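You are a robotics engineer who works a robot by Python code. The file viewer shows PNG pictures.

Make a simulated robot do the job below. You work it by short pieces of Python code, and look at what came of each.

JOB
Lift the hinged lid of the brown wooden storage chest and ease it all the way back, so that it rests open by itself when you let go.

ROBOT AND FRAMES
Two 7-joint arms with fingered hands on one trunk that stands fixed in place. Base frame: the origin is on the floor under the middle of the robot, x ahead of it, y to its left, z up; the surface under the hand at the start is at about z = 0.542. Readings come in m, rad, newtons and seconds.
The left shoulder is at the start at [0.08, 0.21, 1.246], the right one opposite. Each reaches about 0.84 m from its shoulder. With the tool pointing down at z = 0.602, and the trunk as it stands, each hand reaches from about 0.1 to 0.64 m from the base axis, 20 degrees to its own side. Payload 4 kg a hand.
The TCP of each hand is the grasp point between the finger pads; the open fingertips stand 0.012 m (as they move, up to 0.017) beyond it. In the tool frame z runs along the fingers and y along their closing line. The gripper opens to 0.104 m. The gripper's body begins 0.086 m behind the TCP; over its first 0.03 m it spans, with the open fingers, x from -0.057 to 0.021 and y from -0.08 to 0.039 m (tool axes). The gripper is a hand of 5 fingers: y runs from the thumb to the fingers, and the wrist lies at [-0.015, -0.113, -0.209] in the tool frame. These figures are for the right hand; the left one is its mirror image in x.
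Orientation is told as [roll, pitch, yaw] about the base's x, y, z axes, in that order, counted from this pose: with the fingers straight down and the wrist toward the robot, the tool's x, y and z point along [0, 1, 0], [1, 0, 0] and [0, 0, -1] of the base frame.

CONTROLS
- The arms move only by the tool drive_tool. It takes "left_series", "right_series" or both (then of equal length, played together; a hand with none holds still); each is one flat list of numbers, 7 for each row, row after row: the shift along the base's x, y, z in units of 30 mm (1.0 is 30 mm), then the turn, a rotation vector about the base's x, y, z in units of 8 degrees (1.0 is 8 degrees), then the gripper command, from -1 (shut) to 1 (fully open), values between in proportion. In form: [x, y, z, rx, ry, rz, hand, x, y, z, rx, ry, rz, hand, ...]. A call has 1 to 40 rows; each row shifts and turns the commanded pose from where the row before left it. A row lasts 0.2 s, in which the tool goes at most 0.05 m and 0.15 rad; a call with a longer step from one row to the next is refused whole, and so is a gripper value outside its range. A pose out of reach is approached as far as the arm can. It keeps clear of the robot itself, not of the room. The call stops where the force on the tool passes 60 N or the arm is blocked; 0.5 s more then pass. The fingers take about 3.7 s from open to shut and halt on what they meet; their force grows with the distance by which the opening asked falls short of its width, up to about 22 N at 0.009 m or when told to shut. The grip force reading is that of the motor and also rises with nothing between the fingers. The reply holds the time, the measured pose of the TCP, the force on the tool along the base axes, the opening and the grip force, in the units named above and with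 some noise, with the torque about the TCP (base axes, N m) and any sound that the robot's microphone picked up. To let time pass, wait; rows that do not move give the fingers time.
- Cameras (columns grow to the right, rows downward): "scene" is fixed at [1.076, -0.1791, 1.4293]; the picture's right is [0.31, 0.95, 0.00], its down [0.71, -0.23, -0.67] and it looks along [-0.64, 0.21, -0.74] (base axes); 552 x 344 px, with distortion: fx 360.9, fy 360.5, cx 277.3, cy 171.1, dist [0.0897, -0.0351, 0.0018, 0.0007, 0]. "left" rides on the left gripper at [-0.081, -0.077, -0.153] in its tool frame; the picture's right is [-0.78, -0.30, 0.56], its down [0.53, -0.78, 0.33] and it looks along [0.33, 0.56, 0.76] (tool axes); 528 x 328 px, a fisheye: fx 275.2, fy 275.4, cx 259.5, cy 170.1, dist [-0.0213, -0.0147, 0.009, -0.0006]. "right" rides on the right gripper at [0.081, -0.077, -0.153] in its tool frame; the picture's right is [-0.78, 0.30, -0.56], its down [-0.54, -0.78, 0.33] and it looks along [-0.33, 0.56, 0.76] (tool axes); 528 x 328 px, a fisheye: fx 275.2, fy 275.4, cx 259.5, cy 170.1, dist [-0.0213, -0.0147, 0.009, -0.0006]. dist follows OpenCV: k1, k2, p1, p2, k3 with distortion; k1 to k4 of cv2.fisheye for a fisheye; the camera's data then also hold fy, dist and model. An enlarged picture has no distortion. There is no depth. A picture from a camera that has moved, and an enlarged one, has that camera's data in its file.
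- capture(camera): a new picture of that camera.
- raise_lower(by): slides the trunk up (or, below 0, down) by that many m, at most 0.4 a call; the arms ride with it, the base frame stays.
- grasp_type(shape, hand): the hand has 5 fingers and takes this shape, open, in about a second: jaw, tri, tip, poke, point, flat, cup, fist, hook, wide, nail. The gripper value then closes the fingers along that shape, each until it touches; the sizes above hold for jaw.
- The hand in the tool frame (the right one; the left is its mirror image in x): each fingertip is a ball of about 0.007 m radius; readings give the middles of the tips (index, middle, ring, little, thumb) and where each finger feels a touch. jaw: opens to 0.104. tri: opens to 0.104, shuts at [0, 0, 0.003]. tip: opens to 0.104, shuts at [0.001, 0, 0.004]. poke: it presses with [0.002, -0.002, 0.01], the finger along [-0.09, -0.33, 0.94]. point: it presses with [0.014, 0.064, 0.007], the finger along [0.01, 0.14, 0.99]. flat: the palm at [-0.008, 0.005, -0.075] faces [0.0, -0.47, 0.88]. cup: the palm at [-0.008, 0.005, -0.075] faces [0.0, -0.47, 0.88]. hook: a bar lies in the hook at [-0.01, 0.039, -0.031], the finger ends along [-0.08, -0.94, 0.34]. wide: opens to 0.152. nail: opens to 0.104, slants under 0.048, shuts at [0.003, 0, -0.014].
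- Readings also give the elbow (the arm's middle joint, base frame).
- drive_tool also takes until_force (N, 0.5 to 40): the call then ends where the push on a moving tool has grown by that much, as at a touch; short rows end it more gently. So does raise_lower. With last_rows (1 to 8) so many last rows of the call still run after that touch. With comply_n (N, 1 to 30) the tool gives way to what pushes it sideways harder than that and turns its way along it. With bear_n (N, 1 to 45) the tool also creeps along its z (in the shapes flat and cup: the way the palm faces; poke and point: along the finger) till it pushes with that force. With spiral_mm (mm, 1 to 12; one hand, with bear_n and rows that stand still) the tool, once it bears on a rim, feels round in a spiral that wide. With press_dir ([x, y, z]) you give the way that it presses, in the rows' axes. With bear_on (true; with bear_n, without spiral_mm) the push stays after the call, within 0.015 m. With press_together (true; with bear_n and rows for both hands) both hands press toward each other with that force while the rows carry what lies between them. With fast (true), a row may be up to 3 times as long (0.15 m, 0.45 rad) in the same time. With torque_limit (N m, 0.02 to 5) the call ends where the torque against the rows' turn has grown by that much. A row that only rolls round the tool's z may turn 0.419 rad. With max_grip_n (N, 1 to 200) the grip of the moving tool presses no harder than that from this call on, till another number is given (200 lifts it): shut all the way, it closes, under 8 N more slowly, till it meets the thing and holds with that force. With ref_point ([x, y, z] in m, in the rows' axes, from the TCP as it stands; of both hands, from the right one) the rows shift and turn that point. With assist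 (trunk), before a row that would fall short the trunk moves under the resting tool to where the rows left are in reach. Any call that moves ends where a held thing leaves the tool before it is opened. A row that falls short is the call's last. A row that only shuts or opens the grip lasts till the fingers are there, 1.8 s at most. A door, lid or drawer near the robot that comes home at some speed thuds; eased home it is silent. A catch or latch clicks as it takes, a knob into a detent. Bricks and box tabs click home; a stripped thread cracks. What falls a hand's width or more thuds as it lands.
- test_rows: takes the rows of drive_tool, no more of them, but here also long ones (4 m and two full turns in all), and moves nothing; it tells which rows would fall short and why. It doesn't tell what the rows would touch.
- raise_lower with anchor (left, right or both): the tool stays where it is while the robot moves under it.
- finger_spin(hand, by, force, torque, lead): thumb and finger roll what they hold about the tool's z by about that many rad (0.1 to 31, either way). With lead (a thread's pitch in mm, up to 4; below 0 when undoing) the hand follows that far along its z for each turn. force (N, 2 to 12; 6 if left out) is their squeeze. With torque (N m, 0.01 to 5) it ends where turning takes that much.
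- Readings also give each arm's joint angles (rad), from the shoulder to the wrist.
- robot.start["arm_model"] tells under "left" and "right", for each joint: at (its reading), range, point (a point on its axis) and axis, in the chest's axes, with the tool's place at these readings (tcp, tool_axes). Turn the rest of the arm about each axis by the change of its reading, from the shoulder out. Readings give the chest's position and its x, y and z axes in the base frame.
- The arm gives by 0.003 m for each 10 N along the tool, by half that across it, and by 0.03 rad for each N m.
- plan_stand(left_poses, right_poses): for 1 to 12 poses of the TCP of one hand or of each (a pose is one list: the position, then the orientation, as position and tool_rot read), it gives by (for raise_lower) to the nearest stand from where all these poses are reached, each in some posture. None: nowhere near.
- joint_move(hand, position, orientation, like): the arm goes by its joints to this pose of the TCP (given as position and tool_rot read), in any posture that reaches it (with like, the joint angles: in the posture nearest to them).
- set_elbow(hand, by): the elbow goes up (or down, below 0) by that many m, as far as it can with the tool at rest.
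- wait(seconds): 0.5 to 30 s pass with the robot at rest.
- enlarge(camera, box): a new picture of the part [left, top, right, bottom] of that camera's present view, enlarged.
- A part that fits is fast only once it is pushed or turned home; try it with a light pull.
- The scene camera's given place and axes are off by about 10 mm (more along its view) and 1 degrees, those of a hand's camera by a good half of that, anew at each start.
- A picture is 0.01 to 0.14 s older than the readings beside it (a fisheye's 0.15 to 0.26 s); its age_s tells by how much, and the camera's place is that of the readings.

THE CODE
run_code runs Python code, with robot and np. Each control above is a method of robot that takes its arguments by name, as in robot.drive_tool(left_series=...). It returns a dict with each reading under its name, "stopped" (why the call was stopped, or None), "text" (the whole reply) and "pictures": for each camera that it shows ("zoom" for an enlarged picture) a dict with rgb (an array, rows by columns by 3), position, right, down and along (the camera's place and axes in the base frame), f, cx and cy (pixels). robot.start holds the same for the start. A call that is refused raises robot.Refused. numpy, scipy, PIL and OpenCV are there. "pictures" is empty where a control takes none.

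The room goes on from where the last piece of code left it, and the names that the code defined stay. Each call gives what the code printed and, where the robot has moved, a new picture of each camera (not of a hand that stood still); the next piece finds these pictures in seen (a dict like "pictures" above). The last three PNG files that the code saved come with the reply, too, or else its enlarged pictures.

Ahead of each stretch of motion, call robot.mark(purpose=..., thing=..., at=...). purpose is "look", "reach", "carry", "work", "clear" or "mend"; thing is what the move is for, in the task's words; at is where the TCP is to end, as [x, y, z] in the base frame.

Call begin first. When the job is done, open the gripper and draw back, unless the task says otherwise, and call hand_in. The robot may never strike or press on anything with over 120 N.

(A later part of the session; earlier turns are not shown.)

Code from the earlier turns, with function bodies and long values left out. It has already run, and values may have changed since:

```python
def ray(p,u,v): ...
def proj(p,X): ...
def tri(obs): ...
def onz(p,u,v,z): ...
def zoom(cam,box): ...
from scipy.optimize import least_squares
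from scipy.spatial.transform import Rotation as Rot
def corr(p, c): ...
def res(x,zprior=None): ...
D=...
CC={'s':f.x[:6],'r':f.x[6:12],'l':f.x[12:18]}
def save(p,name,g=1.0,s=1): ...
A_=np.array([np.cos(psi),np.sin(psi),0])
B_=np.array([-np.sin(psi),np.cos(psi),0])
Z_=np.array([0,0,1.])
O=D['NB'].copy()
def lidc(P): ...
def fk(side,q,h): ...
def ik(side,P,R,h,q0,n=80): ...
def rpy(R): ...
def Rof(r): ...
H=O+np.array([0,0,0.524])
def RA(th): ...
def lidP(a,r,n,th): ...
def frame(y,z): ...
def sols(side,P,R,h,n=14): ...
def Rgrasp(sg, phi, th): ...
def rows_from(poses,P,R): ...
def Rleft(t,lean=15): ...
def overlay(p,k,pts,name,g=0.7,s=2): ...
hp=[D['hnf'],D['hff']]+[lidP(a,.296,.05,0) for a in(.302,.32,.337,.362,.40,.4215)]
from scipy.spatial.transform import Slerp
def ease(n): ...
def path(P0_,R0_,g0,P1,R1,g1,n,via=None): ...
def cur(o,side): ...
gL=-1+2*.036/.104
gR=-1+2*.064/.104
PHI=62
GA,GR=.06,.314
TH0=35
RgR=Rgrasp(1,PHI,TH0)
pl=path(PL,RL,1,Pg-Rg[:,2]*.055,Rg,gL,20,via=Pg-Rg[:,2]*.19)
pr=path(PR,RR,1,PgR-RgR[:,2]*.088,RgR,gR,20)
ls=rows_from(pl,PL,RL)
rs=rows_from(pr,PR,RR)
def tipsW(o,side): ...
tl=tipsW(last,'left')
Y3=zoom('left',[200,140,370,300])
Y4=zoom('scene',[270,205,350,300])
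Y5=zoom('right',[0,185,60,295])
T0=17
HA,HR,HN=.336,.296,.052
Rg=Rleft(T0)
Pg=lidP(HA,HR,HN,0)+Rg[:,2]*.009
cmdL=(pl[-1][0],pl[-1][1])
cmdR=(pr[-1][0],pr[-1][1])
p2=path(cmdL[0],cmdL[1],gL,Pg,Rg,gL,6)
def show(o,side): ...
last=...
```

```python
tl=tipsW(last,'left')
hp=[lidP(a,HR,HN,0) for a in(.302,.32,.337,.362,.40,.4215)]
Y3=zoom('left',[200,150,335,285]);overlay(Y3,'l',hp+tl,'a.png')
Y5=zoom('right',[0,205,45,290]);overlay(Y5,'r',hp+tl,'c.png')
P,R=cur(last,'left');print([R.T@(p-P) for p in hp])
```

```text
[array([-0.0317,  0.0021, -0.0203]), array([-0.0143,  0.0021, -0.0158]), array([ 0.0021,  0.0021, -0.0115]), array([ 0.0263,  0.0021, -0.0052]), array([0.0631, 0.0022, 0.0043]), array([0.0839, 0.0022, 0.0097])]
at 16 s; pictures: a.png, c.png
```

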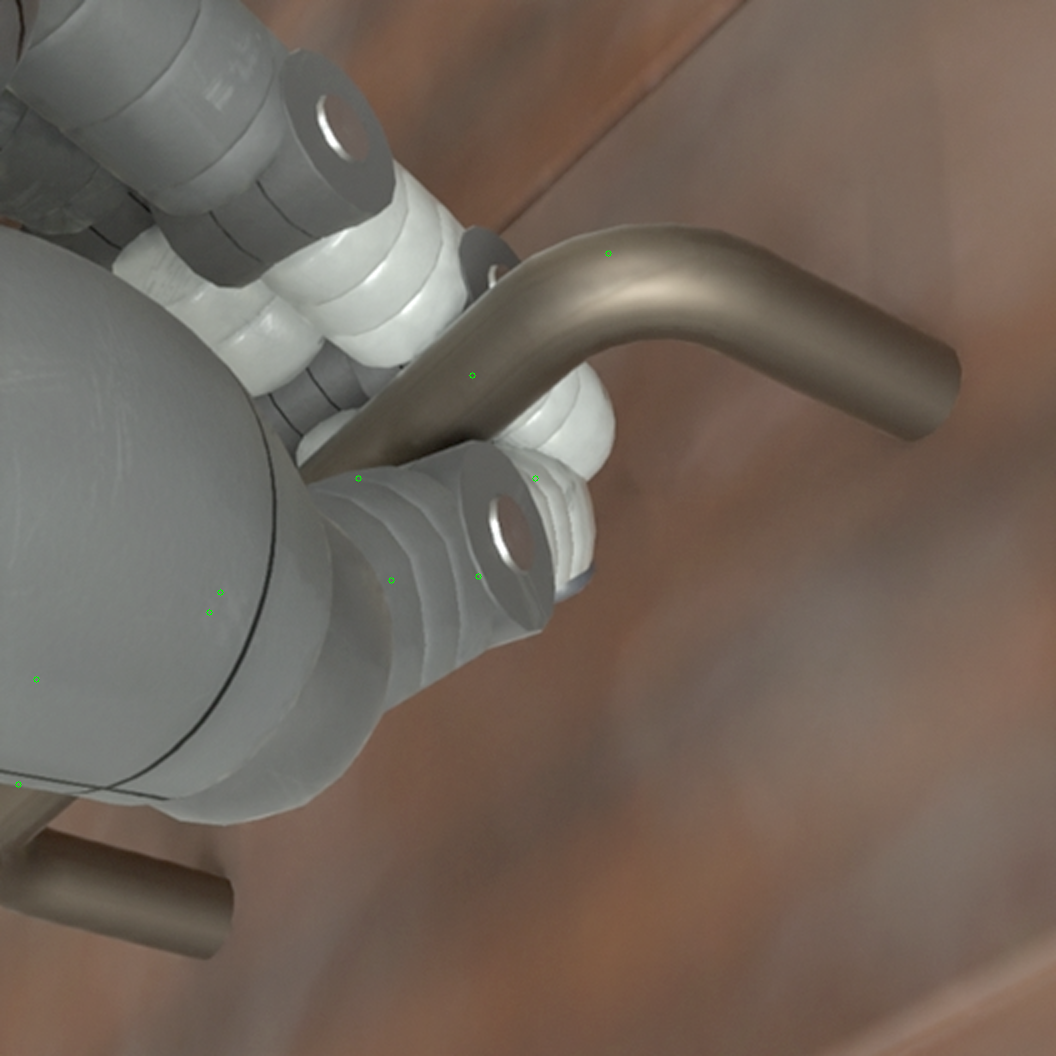

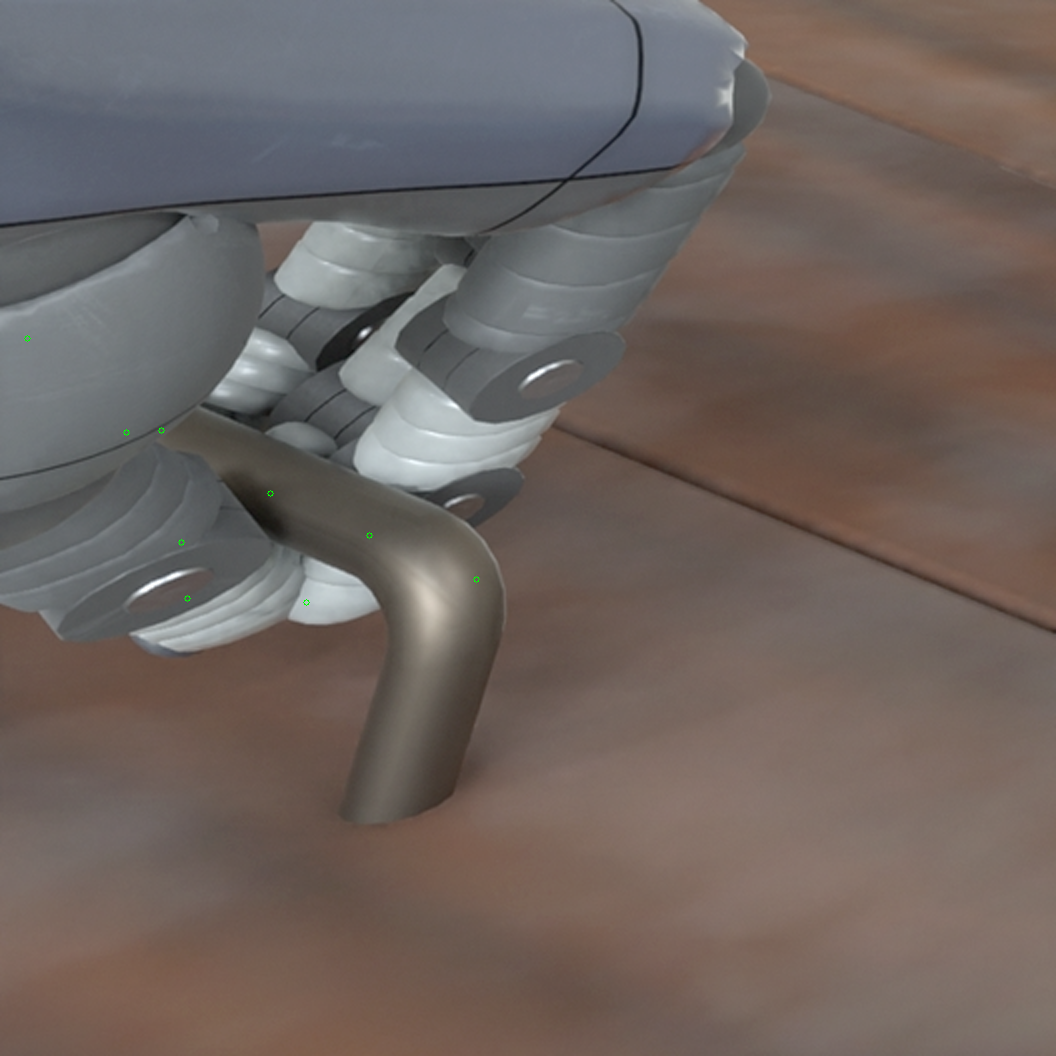

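```python
def Lpose(th):
    R=Rleft(T0-0.5*th);return lidP(HA,HR,HN,th)+R[:,2]*.009,R
ths=[.6,1.8,3.6,5.8,8,10,11.4,12]
robot.mark(purpose='work',thing='hinged lid of the brown wooden storage chest',at=[float(x) for x in Lpose(TH0)[0]])
last=robot.drive_tool(left_series=rows_from([Lpose(t)+(-1,) for t in ths],*Lpose(0)))
def rep(o,side,th):
    F=np.array(o[side+'_wrist_force']);P,R=cur(o,side)
    M=RA(th)@np.stack([A_,B_,Z_],1)
    d=P-H
    print('force a,r,n',F@M,'tcp a,r,n',d@M,'radius',np.hypot(d@B_,d[2]),'ang',np.degrees(np.arctan2(d[2],d@B_)))
show(last,'left');rep(last,'left',12);print(Lpose(12)[0])
```

```text
stopped None
time_s 17.9
left_position [0.6645, -0.0093, 0.628]
left_tool_rot [0.254, -0.196, -1.206]
left_wrist_force [-1.7, 6.7, -17.2]
left_ft_torque [-0.1, 0.01, -0.04]
left_gripper_width 0.0002
left_gripper_force 22.1
left_shape jaw
left_fingertips [[-0.0068, 0.0009, 0.0043], [0.0102, -0.0014, 0.0022], [0.0285, 0.0064, 0.0002], [0.0431, 0.0023, -0.0121], [-0.0001, -0.007, 0.003]]
left_touch [[-0.0084, 0.0025, -0.0133], None, [0.028, 0.0013, -0.0015], None, [-0.0001, -0.0055, -0.0063]]
left_joint angles [-0.101, 0.799, -0.229, 0.702, 0.855, -0.871, -1.307]
left_elbow [0.279, 0.1934, 0.8174]
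left joints allow a turn about the tool's z of [0.524, -1.047]
force a,r,n [  0.7924   3.1406 -18.2518] tcp a,r,n [0.338  0.296  0.0434] radius 0.29919509802038685 ang 20.34054634019907
[ 0.666  -0.0124  0.6279]
at 18 s; pictures: scene, left
```

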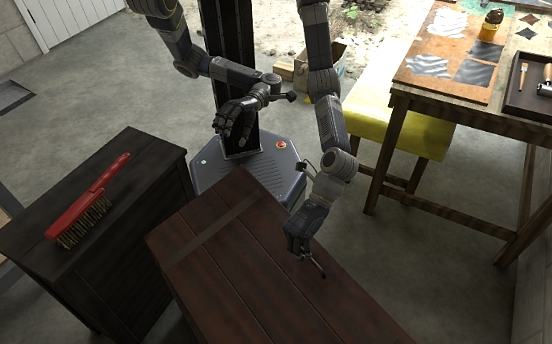

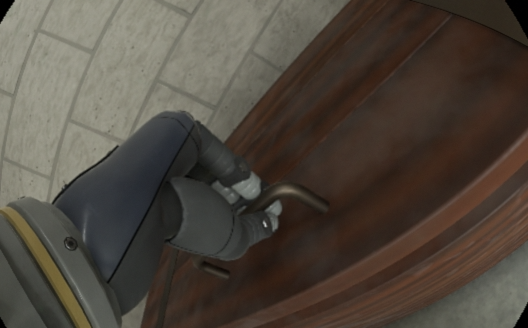

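```python
TH1=38
ths=12+(TH1-12)*ease(13)
ls=rows_from([Lpose(t)+(-1,) for t in ths],*Lpose(12))
t=robot.test_rows(left_series=ls)['text'];print(t)
if t.startswith('every row'):
    robot.mark(purpose='work',thing='hinged lid of the brown wooden storage chest',at=[float(x) for x in Lpose(TH1)[0]])
    last=robot.drive_tool(left_series=ls)
    show(last,'left');rep(last,'left',TH1);print(Lpose(TH1)[0]);show(last,'right')
```

```text
every row is in reach
left fingertips at the last pose, as now bent (base frame): [[0.687, -0.085, 0.733], [0.701, -0.078, 0.739], [0.719, -0.079, 0.746], [0.729, -0.071, 0.761], [0.69, -0.076, 0.737]]
stopped None
time_s 20.8
left_position [0.6917, -0.0781, 0.7442]
left_tool_rot [0.26, 0.033, -1.209]
left_wrist_force [-8.1, 14.4, -5.6]
left_ft_torque [-0.15, -0.1, -0.02]
left_gripper_width 0.0002
left_gripper_force 21.5
left_shape jaw
left_fingertips [[-0.0062, -0.0007, 0.0034], [0.0104, -0.003, 0.002], [0.0281, 0.004, -0.0012], [0.0431, 0.0023, -0.0121], [0.0, -0.0093, 0.0032]]
left_touch [[-0.0077, -0.0002, -0.0144], None, [0.0274, -0.0011, -0.003], None, [-0.0016, -0.0082, -0.0073]]
left_joint angles [-0.295, 1.229, -0.335, 0.417, 0.62, -1.035, -0.946]
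left_elbow [0.3452, 0.1386, 0.9191]
left joints allow a turn about the tool's z of [0.175, -1.745]
force a,r,n [ -2.4528   9.4274 -14.472 ] tcp a,r,n [0.339  0.2983 0.0463] radius 0.3019210277542019 ang 46.830237440881454
[ 0.6929 -0.083   0.7385]
stopped None
time_s 20.8
left_touch [[-0.0077, -0.0002, -0.0144], None, [0.0274, -0.0011, -0.003], None, [-0.0016, -0.0082, -0.0073]]
right_position [0.3525, -0.0881, 0.7565]
right_tool_rot [0.481, -0.961, -1.196]
right_wrist_force [-0.4, -0.4, 0.0]
right_ft_torque [0.02, -0.02, -0.06]
right_gripper_width 0.0648
right_gripper_force 0.1
right_shape jaw
right_fingertips [[0.0062, 0.0391, 0.0038], [-0.0115, 0.0387, 0.0039], [-0.0268, 0.039, -0.0004], [-0.0434, 0.0413, -0.0115], [-0.0001, -0.0398, 0.0027]]
right_joint angles [0.635, -0.459, -1.428, 1.55, -2.108, -1.642, 1.918]
right_elbow [-0.0426, -0.1467, 0.7711]
at 21 s; pictures: scene, left
```

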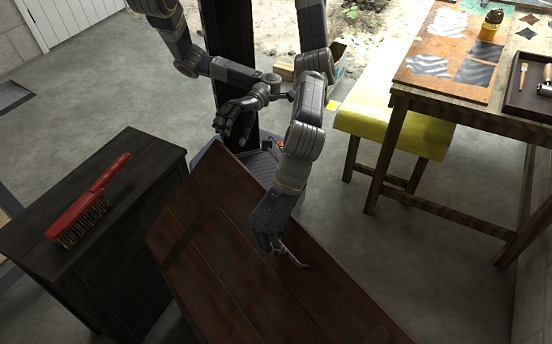

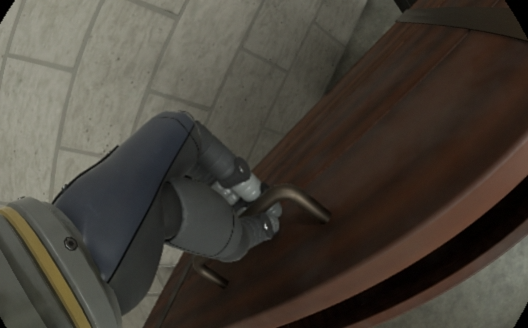

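```python
cs=[lidP(a,r,n,TH1) for a in(0,) for r in(0,.346) for n in(0,.018)]+[lidP(a,.346,n,TH1) for a in(.06,.12) for n in(0,.018)]
def lp(n,th):
    c=lidc(D[n]);return lidP(c[0],c[1],c[2]-.524,th)
cs+=[lp(n,TH1) for n in('s1n','s2n','a1','a2','a3','a4','hnf','hff')]
W1=zoom('scene',[135,128,265,280]);overlay(W1,'s',cs,'a.png',.5)
W0=robot.capture(camera='right')['pictures']['right'];overlay(W0,'r',cs,'b.png',.6)
W2=zoom('right',[130,130,330,328]);overlay(W2,'r',cs+tipsW(last,'right'),'c.png',.6)
```

```text
at 21 s; pictures: a.png, b.png, c.png
```

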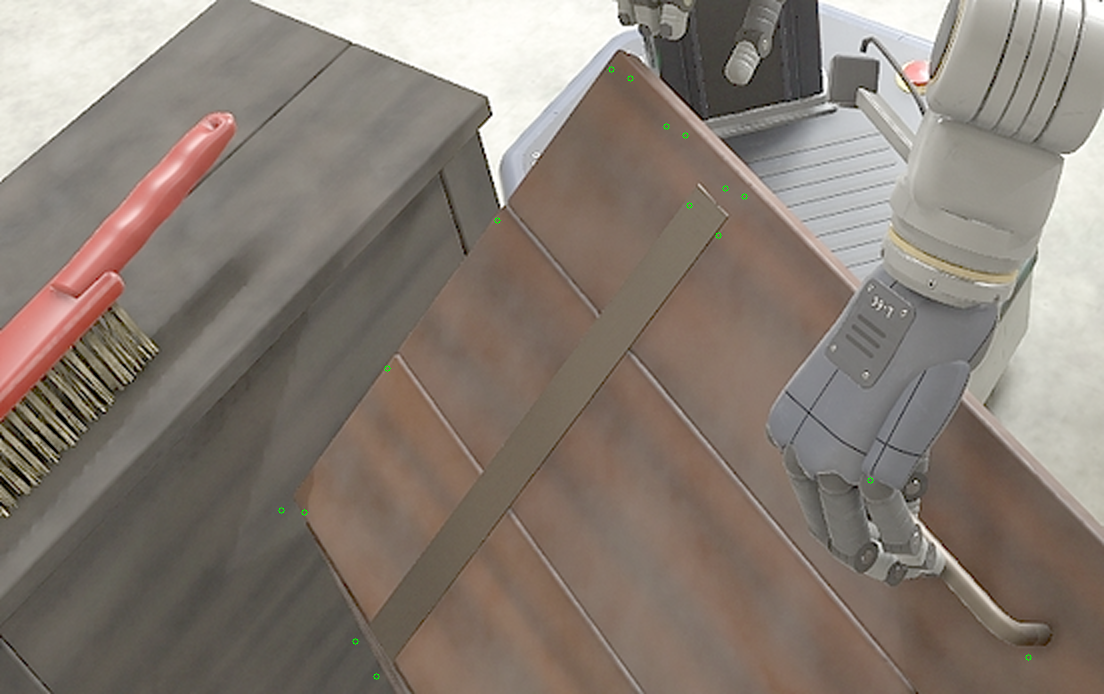

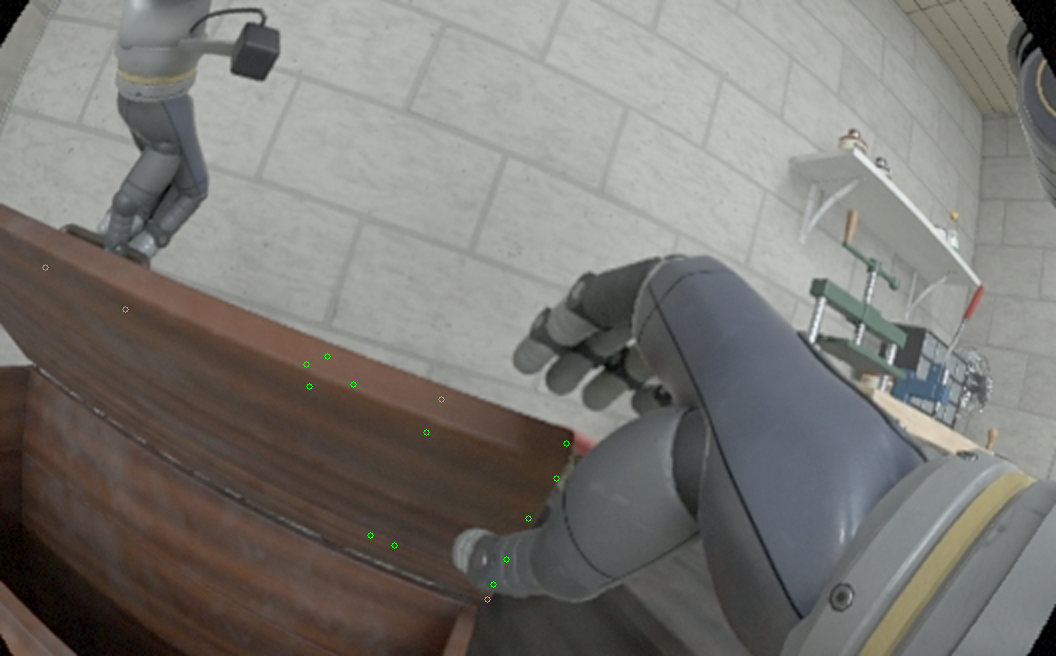

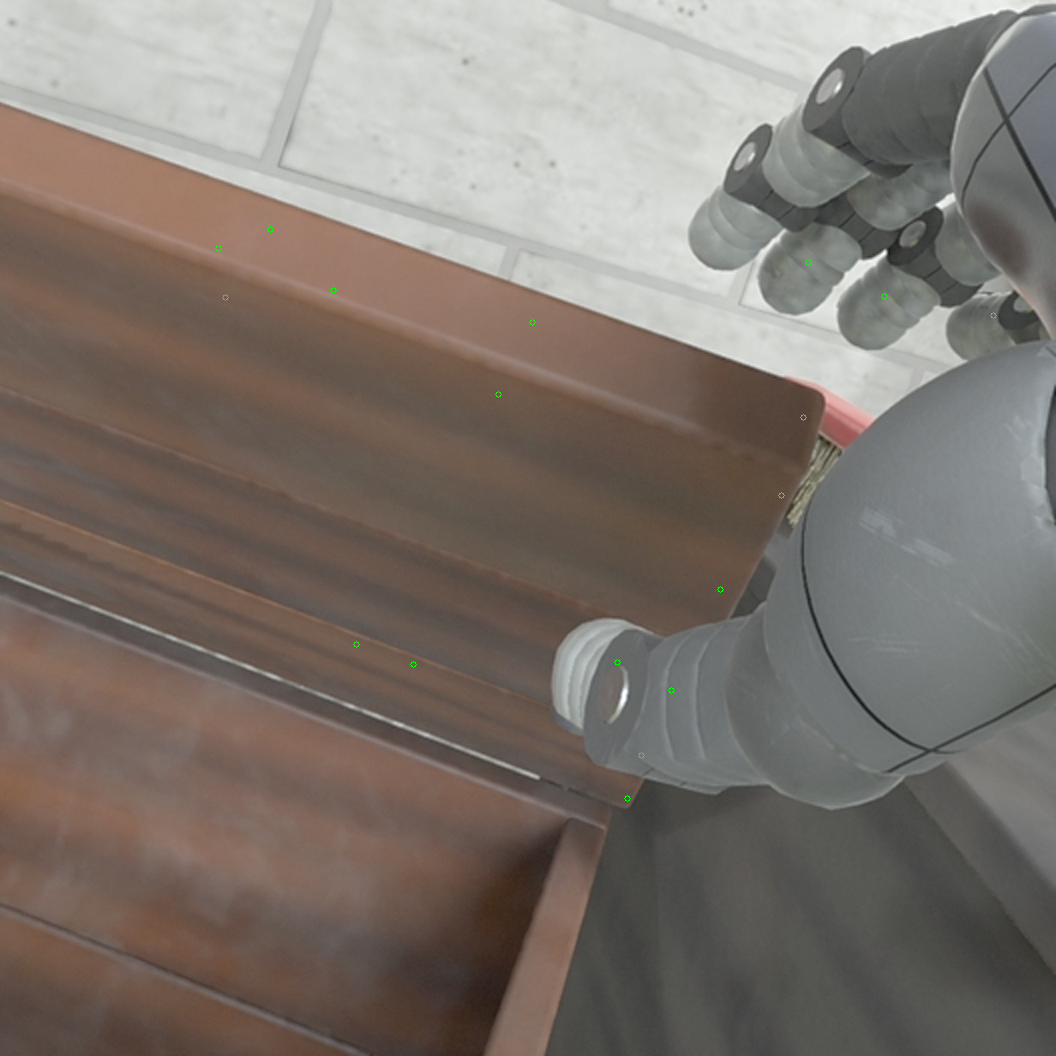

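```python
def lidpt(c,th,hb,hz):
    Hh=O+hb*B_+hz*Z_
    return Hh+RA(th)@(c[0]*A_+(c[1]-hb)*B_+(c[2]-hz)*Z_)
ob=[('s',W1,'NF',618,51),('s',W1,'s1n',508,205),('s',W1,'s2n',398,353),('s',W1,'NB',295,495),('s',W1,'a1',697,184),('s',W1,'a2',728,214),('s',W1,'a3',369,625),('s',W1,'a4',391,660),('r',W2,'NF',827,394)]
def r2(x):
    return np.concatenate([(proj(corr(p,CC[k]),lidpt(lidc(D[n]),*x[:3])+A_*x[3])[0]-[u/2-.25,v/2-.25])/(1 if k=='s' else 2) for k,p,n,u,v in ob]+[[x[3]/.001]])
f2=least_squares(r2,[38,0,.524,0]);print(f2.x,f2.fun.round(1),np.sqrt(np.diag(np.linalg.inv(f2.jac.T@f2.jac))))
print(lidpt([HA,HR,.576],*f2.x[:3]))
P,R=cur(last,'left');print(P+R@np.array([.001,-.001,-.0115]))
for t in(.016,.018,.02,.022):print(t,proj(corr(W2,CC['r']),lidpt(lidc(D['NF'])-[0,0,t],*f2.x[:3]))*2)
print(rpy(RgR),cmdR[0])
```

```text
[38.9274  0.0005  0.5424 -0.0022] [ 0.7  0.5 -0.7 -0.9  0.3 -0.3 -0.2 -0.5  0.5  1.3 -0.3  1.3  0.3 -0.4
 -0.  -0.4 -1.  -1.  -2.2] [0.1965 0.0015 0.0006 0.0005]
[ 0.6879 -0.0766  0.7542]
[ 0.6896 -0.0782  0.7556]
0.016 [[792.4376 455.6135]]
0.018 [[789.8355 464.7559]]
0.02 [[787.2052 473.9977]]
0.022 [[784.5461 483.3403]]
[ 0.4887 -0.9599 -1.2074] [ 0.3535 -0.0899  0.756 ]
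at 21 s; pictures: none, as the robot has not moved
```

```python
HOLD=H.copy();cmdL=Lpose(TH1)
H=O+np.array([0,0,.5422]);THg=38.9
def Rpose(th,n=-.009): return lidP(GA,GR,n,th),Rgrasp(1,PHI,th)
def inlid(P,th): return (np.array(P)-H)@(RA(th)@np.stack([A_,B_,Z_],1))
Pt,Rt=Rpose(THg)
p3=path(cmdR[0],cmdR[1],gR,Pt,Rt,-1+2*.05/.104,10,via=Pt-Rt[:,2]*.08+Rt[:,1]*.003)
tp=np.array(last['right_fingertips'])
for p,r,g in [cmdR+(gR,)]+p3:
    t=tp.copy();d=(gR-g)*.104/4;t[:4,1]-=d;t[4,1]+=d
    print(inlid(p+t@r.T,THg)[[0,2,3,4],1:].round(3).tolist())
rs=rows_from(p3+[Rpose(t)+(0,) for t in np.arange(44,120,5)],*cmdR)
print(robot.test_rows(right_series=rs)['text'])
```

```text
[[0.382, 0.007], [0.37, 0.008], [0.373, 0.01], [0.375, -0.071]]
[[0.382, 0.008], [0.37, 0.008], [0.373, 0.011], [0.375, -0.069]]
[[0.382, 0.011], [0.37, 0.011], [0.372, 0.013], [0.375, -0.065]]
[[0.38, 0.014], [0.368, 0.015], [0.37, 0.017], [0.374, -0.059]]
[[0.375, 0.018], [0.363, 0.019], [0.365, 0.021], [0.37, -0.053]]
[[0.367, 0.022], [0.355, 0.022], [0.357, 0.024], [0.362, -0.049]]
[[0.355, 0.023], [0.343, 0.024], [0.345, 0.026], [0.351, -0.045]]
[[0.341, 0.024], [0.329, 0.024], [0.331, 0.026], [0.338, -0.043]]
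[[0.328, 0.023], [0.316, 0.023], [0.318, 0.026], [0.325, -0.041]]
[[0.318, 0.023], [0.306, 0.023], [0.308, 0.025], [0.315, -0.042]]
[[0.314, 0.023], [0.302, 0.023], [0.304, 0.025], [0.312, -0.042]]
every row is in reach
right fingertips at the last pose, as now bent (base frame): [[0.573, -0.533, 0.801], [0.558, -0.534, 0.794], [0.542, -0.538, 0.791], [0.525, -0.549, 0.792], [0.543, -0.469, 0.838]]
at 21 s; pictures: scene
```

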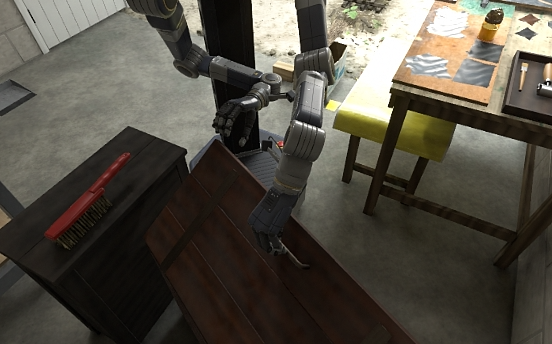

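```python
robot.mark(purpose='reach',thing='front edge of the hinged lid of the storage chest',at=[float(x) for x in Pt])
last=robot.drive_tool(right_series=rows_from(p3,*cmdR))
show(last,'right');print(inlid(last['right_position'],THg))
d=inlid(last['right_position'],THg)-[GA,GR,-.009]
if last['stopped'] is None and np.abs(d).max()<.005 and np.linalg.norm(last['right_wrist_force'])<4:
    last=robot.drive_tool(right_series=[0,0,0,0,0,0,-1]*2)
    print(last['text']);rep(last,'right',THg);rep(last,'left',THg)
```

```text
stopped None
time_s 23.2
left_touch [[-0.0073, -0.0001, -0.0139], None, [0.0279, -0.0009, -0.0026], None, [-0.0005, -0.0087, -0.0073]]
right_position [0.4149, -0.1347, 0.7302]
right_tool_rot [0.478, -0.894, -1.201]
right_wrist_force [-0.4, 0.2, -0.4]
right_ft_torque [-0.06, -0.02, 0.02]
right_gripper_width 0.0502
right_gripper_force 0.1
right_shape jaw
right_fingertips [[0.0054, 0.0324, 0.0039], [-0.0108, 0.0323, 0.0041], [-0.0277, 0.0315, -0.0003], [-0.0432, 0.0352, -0.0123], [0.0001, -0.0332, 0.0029]]
right_joint angles [0.742, -0.353, -1.358, 1.567, -1.951, -1.454, 1.948]
right_elbow [-0.0126, -0.1539, 0.7575]
right joints allow a turn about the tool's z of [1.571, -1.222]
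[ 0.0602  0.3142 -0.012 ]
time_s: 25.7
left_position: [0.6917, -0.0778, 0.7438]
left_tool_rot: [0.26, 0.033, -1.209]
left_wrist_force: [-8.4, 15.2, -6.5]
left_mean force: [-7.62, 14.56, -6.24]
left_ft_torque: [-0.18, -0.08, -0.02]
left_gripper_width: 0.0002
left_gripper_force: 22.1
left_shape: jaw
left_fingertips: [[-0.0062, -0.0007, 0.0034], [0.0103, -0.0036, 0.001], [0.0281, 0.004, -0.0012], [0.0431, 0.0023, -0.0121], [0.0, -0.0093, 0.0032]]
left_touch: [[-0.0072, -0.0002, -0.014], -, [0.0281, -0.0009, -0.0029], -, [-0.0002, -0.0078, -0.0074]]
left_joint angles: [-0.295, 1.227, -0.335, 0.419, 0.62, -1.035, -0.946]
left_elbow: [0.3452, 0.1386, 0.9191]
right_position: [0.4153, -0.1346, 0.7303]
right_tool_rot: [0.472, -0.897, -1.188]
right_wrist_force: [0.5, -1.1, 1.1]
right_mean force: [0.18, -0.65, 0.59]
right_ft_torque: [-0.15, 0.12, 0.15]
right_gripper_width: 0.0149
right_gripper_force: 21.9
right_shape: jaw
right_fingertips: [[0.0048, 0.0159, 0.0041], [-0.0114, 0.0162, 0.004], [-0.0272, 0.0163, 0.0001], [-0.0424, 0.0149, -0.0117], [0.0, -0.0134, 0.003]]
right_touch: [[0.0046, 0.0124, 0.0046], [-0.011, 0.0112, 0.0037], [-0.0272, 0.0108, 0.0002], [-0.0424, 0.0109, -0.0118], [0.0003, -0.008, 0.0031]]
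right_joint angles: [0.737, -0.353, -1.351, 1.569, -1.951, -1.449, 1.941]
right_elbow: [-0.0127, -0.1518, 0.7616]
right joints allow a turn about the tool's z of: [1.571, -1.222]
trunk travel left (down, up): [-0.415, 0.425]
chest position: [0.0024, 0.0012, 1.0394]
chest axes: [[1.0, 0.0002, -0.0023], [-0.0002, 1.0, -0.0018], [0.0023, 0.0018, 1.0]]
force a,r,n [ 0.0764 -0.2477  1.6133] tcp a,r,n [ 0.0606  0.3142 -0.0119] radius 0.3144560911025857 ang 36.73935493298874
force a,r,n [ -2.4489   9.2987 -15.8552] tcp a,r,n [0.3391 0.2876 0.027 ] radius 0.2888368925361823 ang 44.264505277603845
at 26 s; pictures: scene, right
```

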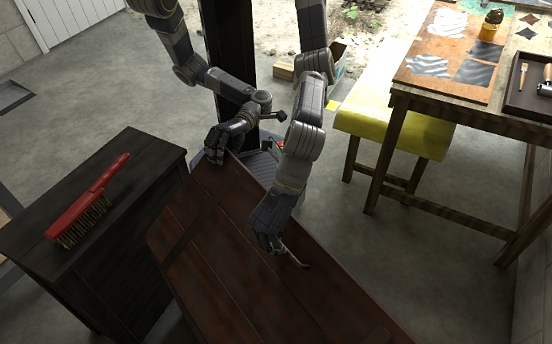

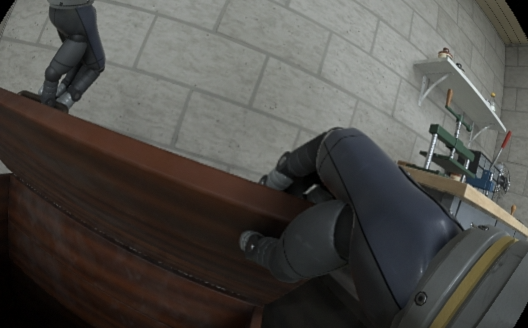

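```python
robot.mark(purpose='work',thing='hinged lid of the brown wooden storage chest',at=[float(x) for x in Rpose(THg+1.3)[0]])
last=robot.drive_tool(right_series=rows_from([Rpose(THg+d)+(-1,) for d in(.4,.9,1.3)],*Rpose(THg)))
thR=THg+1.3
show(last,'right');rep(last,'right',THg);rep(last,'left',THg)
nrm=RA(THg)@Z_
if np.array(last['right_wrist_force'])@nrm<-8 and last['right_gripper_width']<.022:
    robot.mark(purpose='clear',thing='handle on the lid of the storage chest',at=[.5,.2,.87])
    gO=-1+2*.027/.104
    sh=(RA(THg)@(B_*.005+Z_*.002))/.03
    last=robot.drive_tool(left_series=[float(x) for x in list(sh/3)+[0,0,0,-.85]+list(sh/3)+[0,0,0,-.7]+list(sh/3)+[0,0,0,gO]+[0,0,0,0,0,0,gO]])
    print(last['text']);rep(last,'right',THg);rep(last,'left',THg)
```

```text
stopped None
time_s 26.7
left_touch [[-0.0071, 0.0005, -0.0138], None, [0.0274, -0.001, -0.0035], None, [-0.0013, -0.007, -0.0066]]
right_position [0.4174, -0.138, 0.7356]
right_tool_rot [0.481, -0.872, -1.196]
right_wrist_force [0.4, 3.3, -2.0]
right_ft_torque [-0.06, 0.1, 0.1]
right_gripper_width 0.0141
right_gripper_force 21.9
right_shape jaw
right_fingertips [[0.0057, 0.0149, 0.0049], [-0.0117, 0.0155, 0.0032], [-0.0272, 0.0163, 0.0001], [-0.0424, 0.0149, -0.0117], [0.0, -0.0142, 0.0024]]
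right_touch [[0.0056, 0.0109, 0.0044], [-0.0112, 0.0114, 0.0039], [-0.0263, 0.0106, -0.0003], [-0.0428, 0.0097, -0.0123], [-0.0006, -0.0091, 0.0035]]
right_joint angles [0.726, -0.358, -1.337, 1.606, -1.93, -1.429, 1.925]
right_elbow [-0.0169, -0.1556, 0.7576]
right joints allow a turn about the tool's z of [1.745, -1.222]
force a,r,n [ 1.5468  1.0339 -3.4042] tcp a,r,n [ 0.0613  0.3145 -0.0053] radius 0.31455068771127737 ang 37.940677612117724
force a,r,n [ -0.3003   6.0069 -10.1152] tcp a,r,n [0.3386 0.2882 0.032 ] radius 0.289946132947975 ang 45.245648568472156
at 27 s; pictures: scene, right
```

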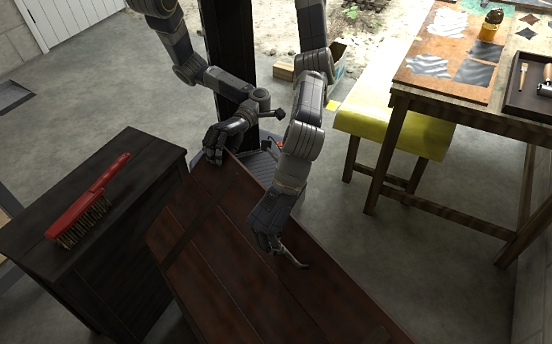

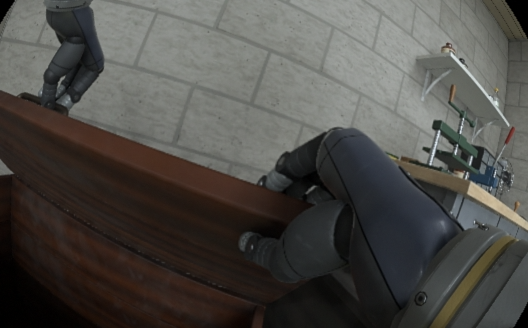

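```python
robot.mark(purpose='clear',thing='handle on the lid of the storage chest',at=[.5,.2,.87])
sh=(RA(THg)@(B_*.004-Z_*.008))/.03
last=robot.drive_tool(left_series=[float(x) for x in (list(sh/3)+[0,0,0,-1])*3])
show(last,'right');rep(last,'right',THg);rep(last,'left',THg)
gO=-1+2*.028/.104
if np.array(last['right_wrist_force'])@nrm<-7 and last['right_gripper_width']<.022:
    sh=(RA(THg)@(B_*.001+Z_*.003))/.03
    last=robot.drive_tool(left_series=[float(x) for x in list(sh/3)+[0,0,0,-.85]+list(sh/3)+[0,0,0,-.7]+list(sh/3)+[0,0,0,-.55]+[0,0,0,0,0,0,gO]])
    print(last['text']);rep(last,'right',THg);rep(last,'left',THg)
```

```text
stopped None
time_s 27.8
left_touch [[-0.0061, 0.0014, -0.0147], None, [0.0277, 0.0004, -0.003], None, [0.0003, -0.0059, -0.0044]]
right_position [0.4153, -0.137, 0.7338]
right_tool_rot [0.48, -0.864, -1.192]
right_wrist_force [-2.4, 7.4, -7.6]
right_ft_torque [0.04, 0.05, 0.05]
right_gripper_width 0.0131
right_gripper_force 22.4
right_shape jaw
right_fingertips [[0.007, 0.0126, 0.0042], [-0.0114, 0.0146, 0.0024], [-0.0266, 0.0157, 0.0012], [-0.0428, 0.0123, -0.0122], [-0.0001, -0.0166, 0.0031]]
right_touch [[0.0067, 0.0093, 0.0038], [-0.0108, 0.009, 0.0035], None, [-0.0429, 0.0085, -0.0125], [0.0004, -0.0121, 0.0025]]
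right_joint angles [0.724, -0.36, -1.34, 1.602, -1.929, -1.435, 1.93]
right_elbow [-0.0149, -0.1505, 0.7604]
force a,r,n [  0.3869   1.2743 -10.7938] tcp a,r,n [ 0.0597  0.3147 -0.0077] radius 0.31477933051807566 ang 37.49414631311131
force a,r,n [ 1.5692  0.3584 -3.8871] tcp a,r,n [0.3366 0.289  0.0262] radius 0.2901874362805814 ang 44.087587523834806
time_s: 30.2
left_position: [0.6898, -0.0756, 0.7374]
left_tool_rot: [0.262, 0.033, -1.207]
left_wrist_force: [-0.5, -0.4, 1.5]
left_ft_torque: [0.01, -0.02, -0.04]
left_gripper_width: 0.0286
left_gripper_force: 0.1
left_shape: jaw
left_fingertips: [[-0.0063, 0.0205, 0.0041], [0.0109, 0.0208, 0.004], [0.0276, 0.021, -0.0004], [0.0412, 0.0238, -0.0116], [0.0014, -0.021, 0.0031]]
left_touch: [-, -, -, -, [-0.0024, -0.0244, 0.0121]]
left_joint angles: [-0.288, 1.201, -0.335, 0.449, 0.614, -1.035, -0.946]
left_elbow: [0.3451, 0.1387, 0.9137]
right_position: [0.4145, -0.1349, 0.7309]
right_tool_rot: [0.475, -0.859, -1.186]
right_wrist_force: [-2.9, 9.9, -11.9]
right_ft_torque: [0.0, 0.1, 0.04]
right_gripper_width: 0.0132
right_gripper_force: 22.1
right_shape: jaw
right_fingertips: [[0.0058, 0.0128, 0.0027], [-0.0114, 0.0146, 0.0024], [-0.0279, 0.0142, -0.0006], [-0.0428, 0.0123, -0.0122], [-0.0002, -0.017, 0.0039]]
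right_touch: [[0.0062, 0.0078, 0.0027], [-0.0115, 0.0078, 0.0029], [-0.0282, 0.0079, -0.0002], [-0.0433, 0.0087, -0.0115], [0.0003, -0.0128, 0.003]]
right_joint angles: [0.726, -0.361, -1.342, 1.599, -1.925, -1.433, 1.93]
right_elbow: [-0.016, -0.152, 0.7613]
left joints allow a turn about the tool's z of: [0.175, -1.745]
trunk travel left (down, up): [-0.415, 0.425]
chest position: [0.0028, 0.0008, 1.0398]
chest axes: [[1.0, 0.0001, -0.0028], [-0.0001, 1.0, -0.0008], [0.0028, 0.0008, 1.0]]
force a,r,n [  0.8082   0.5309 -15.7193] tcp a,r,n [ 0.0597  0.3146 -0.0114] radius 0.3148185143824514 ang 36.82643369575566
force a,r,n [-0.6095  0.7893  1.2905] tcp a,r,n [0.3381 0.2857 0.0203] radius 0.28639962812296543 ang 42.96606927913782
at 30 s; pictures: scene, right, left
```

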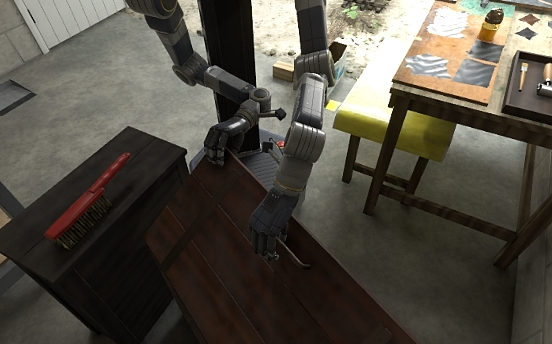

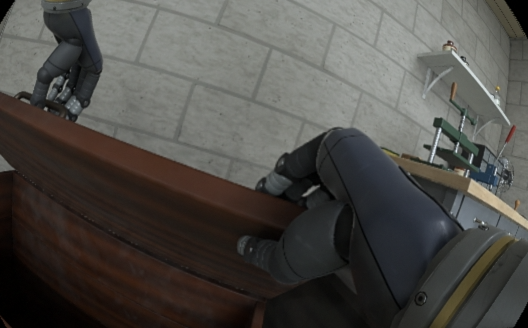

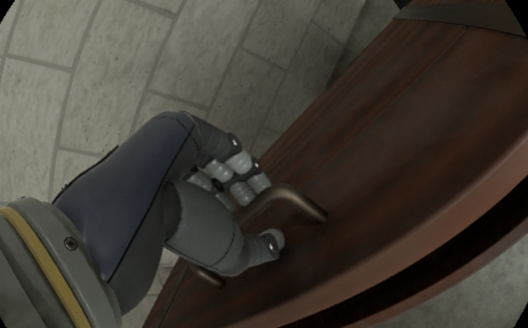

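```python
from scipy.interpolate import CubicSpline
PL,RL=cur(last,'left')
Pend=np.array([.53,.19,.85]);Rend=Rof([.1,-.1,-.5])
cs_=CubicSpline([0,2,4,8,17],[PL,PL-RL[:,2]*.014,PL-RL[:,2]*.046,np.array([.635,-.005,.845]),Pend],bc_type='clamped')
sl=Slerp([0,1],Rot.from_matrix([RL,Rend]));e_=np.r_[np.zeros(4),ease(13)]
pl=[(cs_(i+1),sl(e_[i]).as_matrix(),gO+(1-gO)*max(0,i-2)/14) for i in range(17)]
bar=lidP(.336,.296,.034,38.3)
for p,r,g in pl[:9]: print((r.T@(bar-p)).round(3),inlid(p,38.3).round(3),round(g,2))
N=31;TH2=86
pl+=[pl[-1]]*(N-17)
ths=np.r_[np.full(9,thR),thR+(TH2-thR)*ease(N-9)]
ls=rows_from(pl,PL,RL);rs=rows_from([Rpose(t)+(-1,) for t in ths],*Rpose(thR))
t=robot.test_rows(left_series=ls,right_series=rs)['text'];print(t)
ok=all(abs((r.T@(bar-p))[1])<.007 for p,r,g in pl[:3])
if t.startswith('every row') and ok:
    robot.mark(purpose='work',thing='hinged lid of the brown wooden storage chest',at=[float(x) for x in Rpose(TH2)[0]])
    last=robot.drive_tool(left_series=ls,right_series=rs);thR=TH2
    print(last['text']);rep(last,'right',TH2)
```

```text
[ 0.002 -0.002 -0.011] [0.337 0.288 0.026] -0.46
[ 0.002 -0.002 -0.001] [0.334 0.293 0.034] -0.46
[ 0.002 -0.004  0.014] [0.331 0.3   0.047] -0.46
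[ 0.002 -0.002  0.031] [0.326 0.312 0.059] -0.36
[0.001 0.009 0.049] [0.322 0.331 0.066] -0.25
[-0.001  0.029  0.066] [0.319 0.357 0.068] -0.15
[-0.005  0.056  0.081] [0.316 0.388 0.064] -0.04
[-0.011  0.086  0.093] [0.312 0.419 0.055] 0.06
[-0.022  0.117  0.102] [0.308 0.45  0.041] 0.16
every row is in reach
left fingertips at the last pose, as now bent (base frame): [[0.546, 0.175, 0.848], [0.554, 0.19, 0.85], [0.561, 0.204, 0.855], [0.569, 0.215, 0.869], [0.512, 0.201, 0.846]]
right fingertips at the last pose, as now bent (base frame): [[0.503, -0.35, 0.856], [0.49, -0.357, 0.848], [0.474, -0.363, 0.843], [0.456, -0.368, 0.846], [0.488, -0.324, 0.851]]
time_s: 39.2
left_position: [0.5292, 0.1892, 0.8519]
left_tool_rot: [0.101, -0.098, -0.502]
left_wrist_force: [0.1, 0.2, 1.0]
left_ft_torque: [0.0, -0.03, 0.0]
left_gripper_width: 0.0981
left_gripper_force: 0.0
left_shape: jaw
left_fingertips: [[-0.006, 0.0538, 0.0039], [0.0118, 0.0589, 0.0041], [0.0285, 0.0595, 0.0001], [0.0424, 0.0574, -0.0191], [0.0002, -0.06, 0.0027]]
left_joint angles: [0.264, 0.686, -0.187, 1.852, 0.435, -1.791, -0.347]
left_elbow: [0.2467, 0.2571, 0.7949]
right_position: [0.4924, -0.3397, 0.8558]
right_tool_rot: [0.488, -0.075, -1.2]
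right_wrist_force: [-1.1, 2.8, 1.2]
right_ft_torque: [-0.05, 0.02, 0.2]
right_gripper_width: 0.013
right_gripper_force: 21.9
right_shape: jaw
right_fingertips: [[0.0063, 0.0139, 0.0042], [-0.0103, 0.0146, 0.0048], [-0.0271, 0.0154, -0.0009], [-0.0432, 0.0143, -0.012], [0.0016, -0.0155, 0.0034]]
right_touch: [[0.0066, 0.0101, 0.0034], [-0.0105, 0.0107, 0.0036], [-0.0272, 0.0096, -0.0015], [-0.0429, 0.0102, -0.0116], [0.0012, -0.0103, 0.0029]]
right_joint angles: [-0.113, 0.497, 0.363, 2.089, -0.466, -1.693, 0.798]
right_elbow: [0.2033, -0.1874, 0.7682]
left joints allow a turn about the tool's z of: [3.142, -3.84]
right joints allow a turn about the tool's z of: [3.142, -4.712]
trunk travel left (down, up): [-0.415, 0.425]
chest position: [0.0026, 0.0003, 1.04]
chest axes: [[1.0, 0.0001, -0.0021], [-0.0001, 1.0, -0.0006], [0.0021, 0.0006, 1.0]]
force a,r,n [-0.033   1.4069 -2.9171] tcp a,r,n [ 0.0597  0.3151 -0.0109] radius 0.31531927262342085 ang 84.01406115519796
at 39 s; pictures: scene, right, left
```

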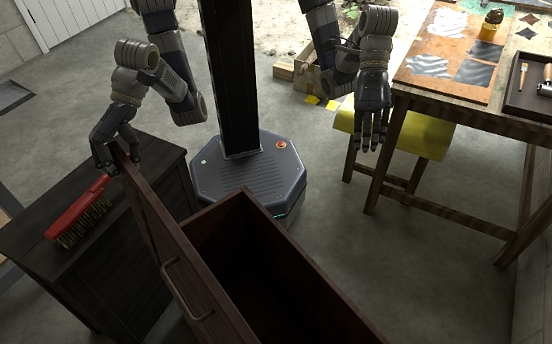

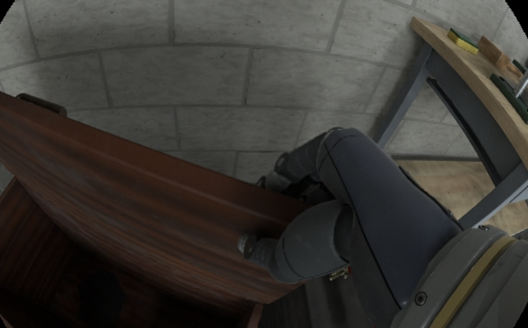

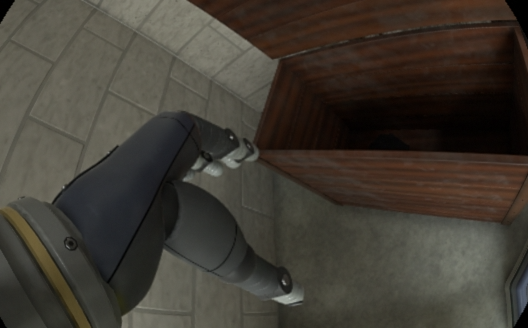

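```python
ths=thR+0.72*np.arange(1,41)
rs=rows_from([Rpose(t)+(-1,) for t in ths],*Rpose(thR))
t=robot.test_rows(right_series=rs)['text'];print(t)
if t.startswith('every row'):
    robot.mark(purpose='work',thing='hinged lid of the brown wooden storage chest',at=[float(x) for x in Rpose(106)[0]])
    last=robot.drive_tool(right_series=rs,until_force=3)
    print(last['text'])
    d=np.array(last['right_position'])-H;thR=np.degrees(np.arctan2(d[2],d@B_))+1.8
    print(thR);rep(last,'right',thR)
```

```text
every row is in reach
right fingertips at the last pose, as now bent (base frame): [[0.558, -0.494, 0.824], [0.544, -0.497, 0.817], [0.528, -0.502, 0.814], [0.51, -0.508, 0.816], [0.544, -0.47, 0.835]]
time_s: 41.5
left_position: [0.5292, 0.1888, 0.8519]
left_tool_rot: [0.101, -0.096, -0.502]
left_wrist_force: [-0.8, -0.4, 0.3]
left_ft_torque: [0.0, -0.02, -0.02]
left_gripper_width: 0.0981
left_gripper_force: 0.0
left_shape: jaw
left_fingertips: [[-0.006, 0.0538, 0.0039], [0.0118, 0.0589, 0.0041], [0.0285, 0.0595, 0.0001], [0.0424, 0.0574, -0.0191], [0.0002, -0.06, 0.0027]]
left_joint angles: [0.264, 0.686, -0.187, 1.854, 0.436, -1.791, -0.347]
left_elbow: [0.2467, 0.2571, 0.7949]
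right_position: [0.5024, -0.365, 0.8573]
right_tool_rot: [0.491, 0.019, -1.194]
right_wrist_force: [1.5, 0.2, 1.6]
right_ft_torque: [-0.14, -0.02, 0.3]
right_gripper_width: 0.0133
right_gripper_force: 22.1
right_shape: jaw
right_fingertips: [[0.0062, 0.0149, 0.0042], [-0.0097, 0.0165, 0.0038], [-0.0282, 0.0144, -0.0011], [-0.0432, 0.0143, -0.012], [0.0009, -0.0145, 0.0027]]
right_touch: [[0.0058, 0.012, 0.0043], [-0.0098, 0.0117, 0.0036], [-0.0278, 0.0102, -0.0013], [-0.0424, 0.0091, -0.0121], [0.0018, -0.0093, 0.0027]]
right_joint angles: [-0.023, 0.609, 0.422, 1.997, -0.377, -1.747, 0.71]
right_elbow: [0.2354, -0.1978, 0.7825]
right joints allow a turn about the tool's z of: [2.967, -4.363]
trunk travel left (down, up): [-0.415, 0.425]
chest position: [0.0031, -0.0001, 1.04]
chest axes: [[1.0, 0.0, -0.0026], [0.0, 1.0, -0.0002], [0.0026, 0.0002, 1.0]]
stopped in row 9 (right hand): the force on the tool changed by as much as was asked; the commanded pose now lies on the row's line, as far along as the tool got
90.76718886193711
force a,r,n [1.4731 1.6045 0.3248] tcp a,r,n [ 0.0601  0.315  -0.0099] radius 0.3151512004491819 ang 88.96718886193712
at 42 s; pictures: scene, right
```

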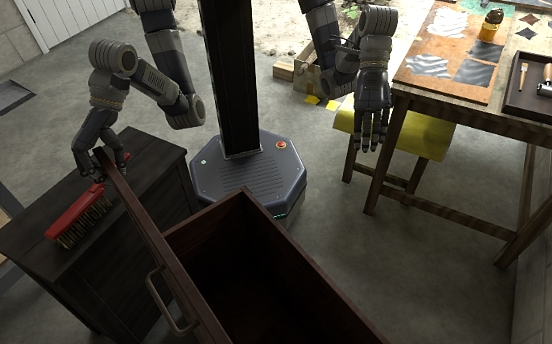

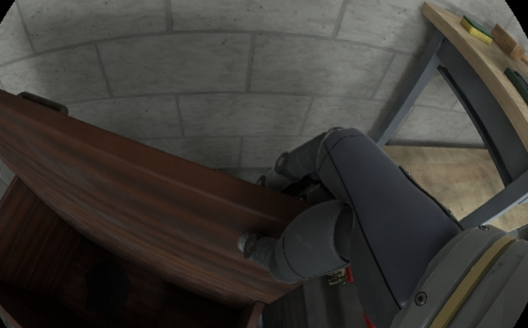

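```python
ths=thR+0.68*np.arange(1,41)
rs=rows_from([Rpose(t)+(-1,) for t in ths],*Rpose(thR))
t=robot.test_rows(right_series=rs)['text'];print(t)
if t.startswith('every row'):
    robot.mark(purpose='work',thing='hinged lid of the brown wooden storage chest',at=[float(x) for x in Rpose(106)[0]])
    last=robot.drive_tool(right_series=rs,until_force=8)
    print(last['text'])
    d=np.array(last['right_position'])-H;thR=np.degrees(np.arctan2(d[2],d@B_))+1.8
    print(thR);rep(last,'right',thR)
```

```text
every row is in reach
right fingertips at the last pose, as now bent (base frame): [[0.564, -0.509, 0.816], [0.55, -0.512, 0.809], [0.532, -0.516, 0.806], [0.515, -0.523, 0.808], [0.55, -0.487, 0.828]]
time_s: 45.3
left_position: [0.5288, 0.1886, 0.8517]
left_tool_rot: [0.101, -0.096, -0.502]
left_wrist_force: [0.1, 0.3, -0.4]
left_ft_torque: [0.01, 0.02, 0.01]
left_gripper_width: 0.0981
left_gripper_force: 0.0
left_shape: jaw
left_fingertips: [[-0.006, 0.0538, 0.0039], [0.0118, 0.0589, 0.0041], [0.0285, 0.0595, 0.0001], [0.0424, 0.0574, -0.0191], [0.0002, -0.06, 0.0027]]
left_joint angles: [0.264, 0.686, -0.188, 1.852, 0.435, -1.791, -0.347]
left_elbow: [0.2467, 0.2571, 0.7949]
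right_position: [0.5214, -0.4135, 0.8552]
right_tool_rot: [0.488, 0.213, -1.195]
right_wrist_force: [1.4, 1.8, 3.7]
right_ft_torque: [-0.08, -0.07, 0.19]
right_gripper_width: 0.0127
right_gripper_force: 21.5
right_shape: jaw
right_fingertips: [[0.0064, 0.0143, 0.0037], [-0.0112, 0.0149, 0.0041], [-0.0266, 0.0147, -0.0011], [-0.0432, 0.0143, -0.012], [-0.0001, -0.015, 0.0022]]
right_touch: [[0.0062, 0.0104, 0.0035], [-0.0107, 0.0101, 0.0043], [-0.0275, 0.0094, -0.0006], [-0.0425, 0.0083, -0.0117], [-0.0006, -0.01, 0.0029]]
right_joint angles: [0.14, 0.805, 0.506, 1.744, -0.286, -1.824, 0.618]
right_elbow: [0.2825, -0.2256, 0.8194]
right joints allow a turn about the tool's z of: [2.618, -3.84]
trunk travel left (down, up): [-0.415, 0.425]
chest position: [0.003, 0.0002, 1.04]
chest axes: [[1.0, -0.0002, -0.0025], [0.0002, 1.0, -0.0006], [0.0025, 0.0006, 1.0]]
stopped in row 17 (right hand): the force on the tool changed by as much as was asked; the commanded pose now lies on the row's line, as far along as the tool got
100.2332916674773
force a,r,n [ 1.9484  3.4306 -1.8233] tcp a,r,n [ 0.0606  0.3163 -0.0099] radius 0.31642137428525297 ang 98.4332916674773
at 45 s; pictures: scene, right
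```

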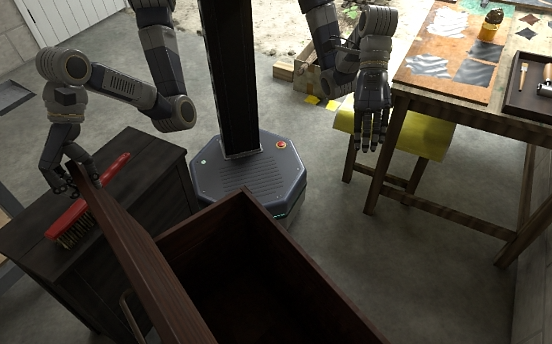

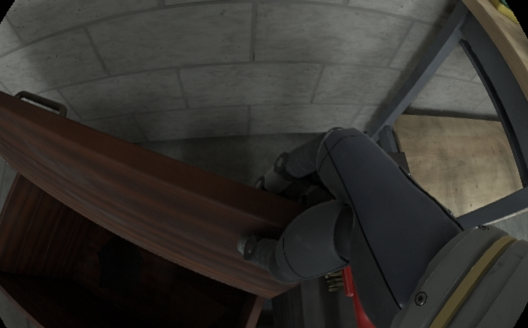

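```python
last=robot.wait(seconds=0.6)
print({k:v for k,v in last.items() if 'force' in k})
M=RA(thR)@np.stack([A_,B_,Z_],1)
print(np.array(last.get('right_mean force',last['right_wrist_force']))@M)
cs=[lidP(a,r,n,thR) for a in(0,.36,.72) for r in(0,.346) for n in(0,-.019)]
V1=zoom('scene',[30,130,250,344]);overlay(V1,'s',cs,'a.png',.5)
V0=robot.capture(camera='left')['pictures']['left'];overlay(V0,'l',cs,'b.png',.6)
V2=zoom('right',[200,190,380,328]);save(V2,'c.png',.5,2)
```

```text
{'left_wrist_force': [-0.1, 0.0, 0.3], 'left_mean force': [-0.19, 0.0, -0.03], 'left_gripper_force': 0.0, 'right_wrist_force': [1.7, 3.2, 4.8], 'right_mean force': [1.35, 3.27, 3.8], 'right_gripper_force': 22.4}
[ 2.4241  3.2818 -3.2107]
at 46 s; pictures: scene, a.png, b.png, c.png
```

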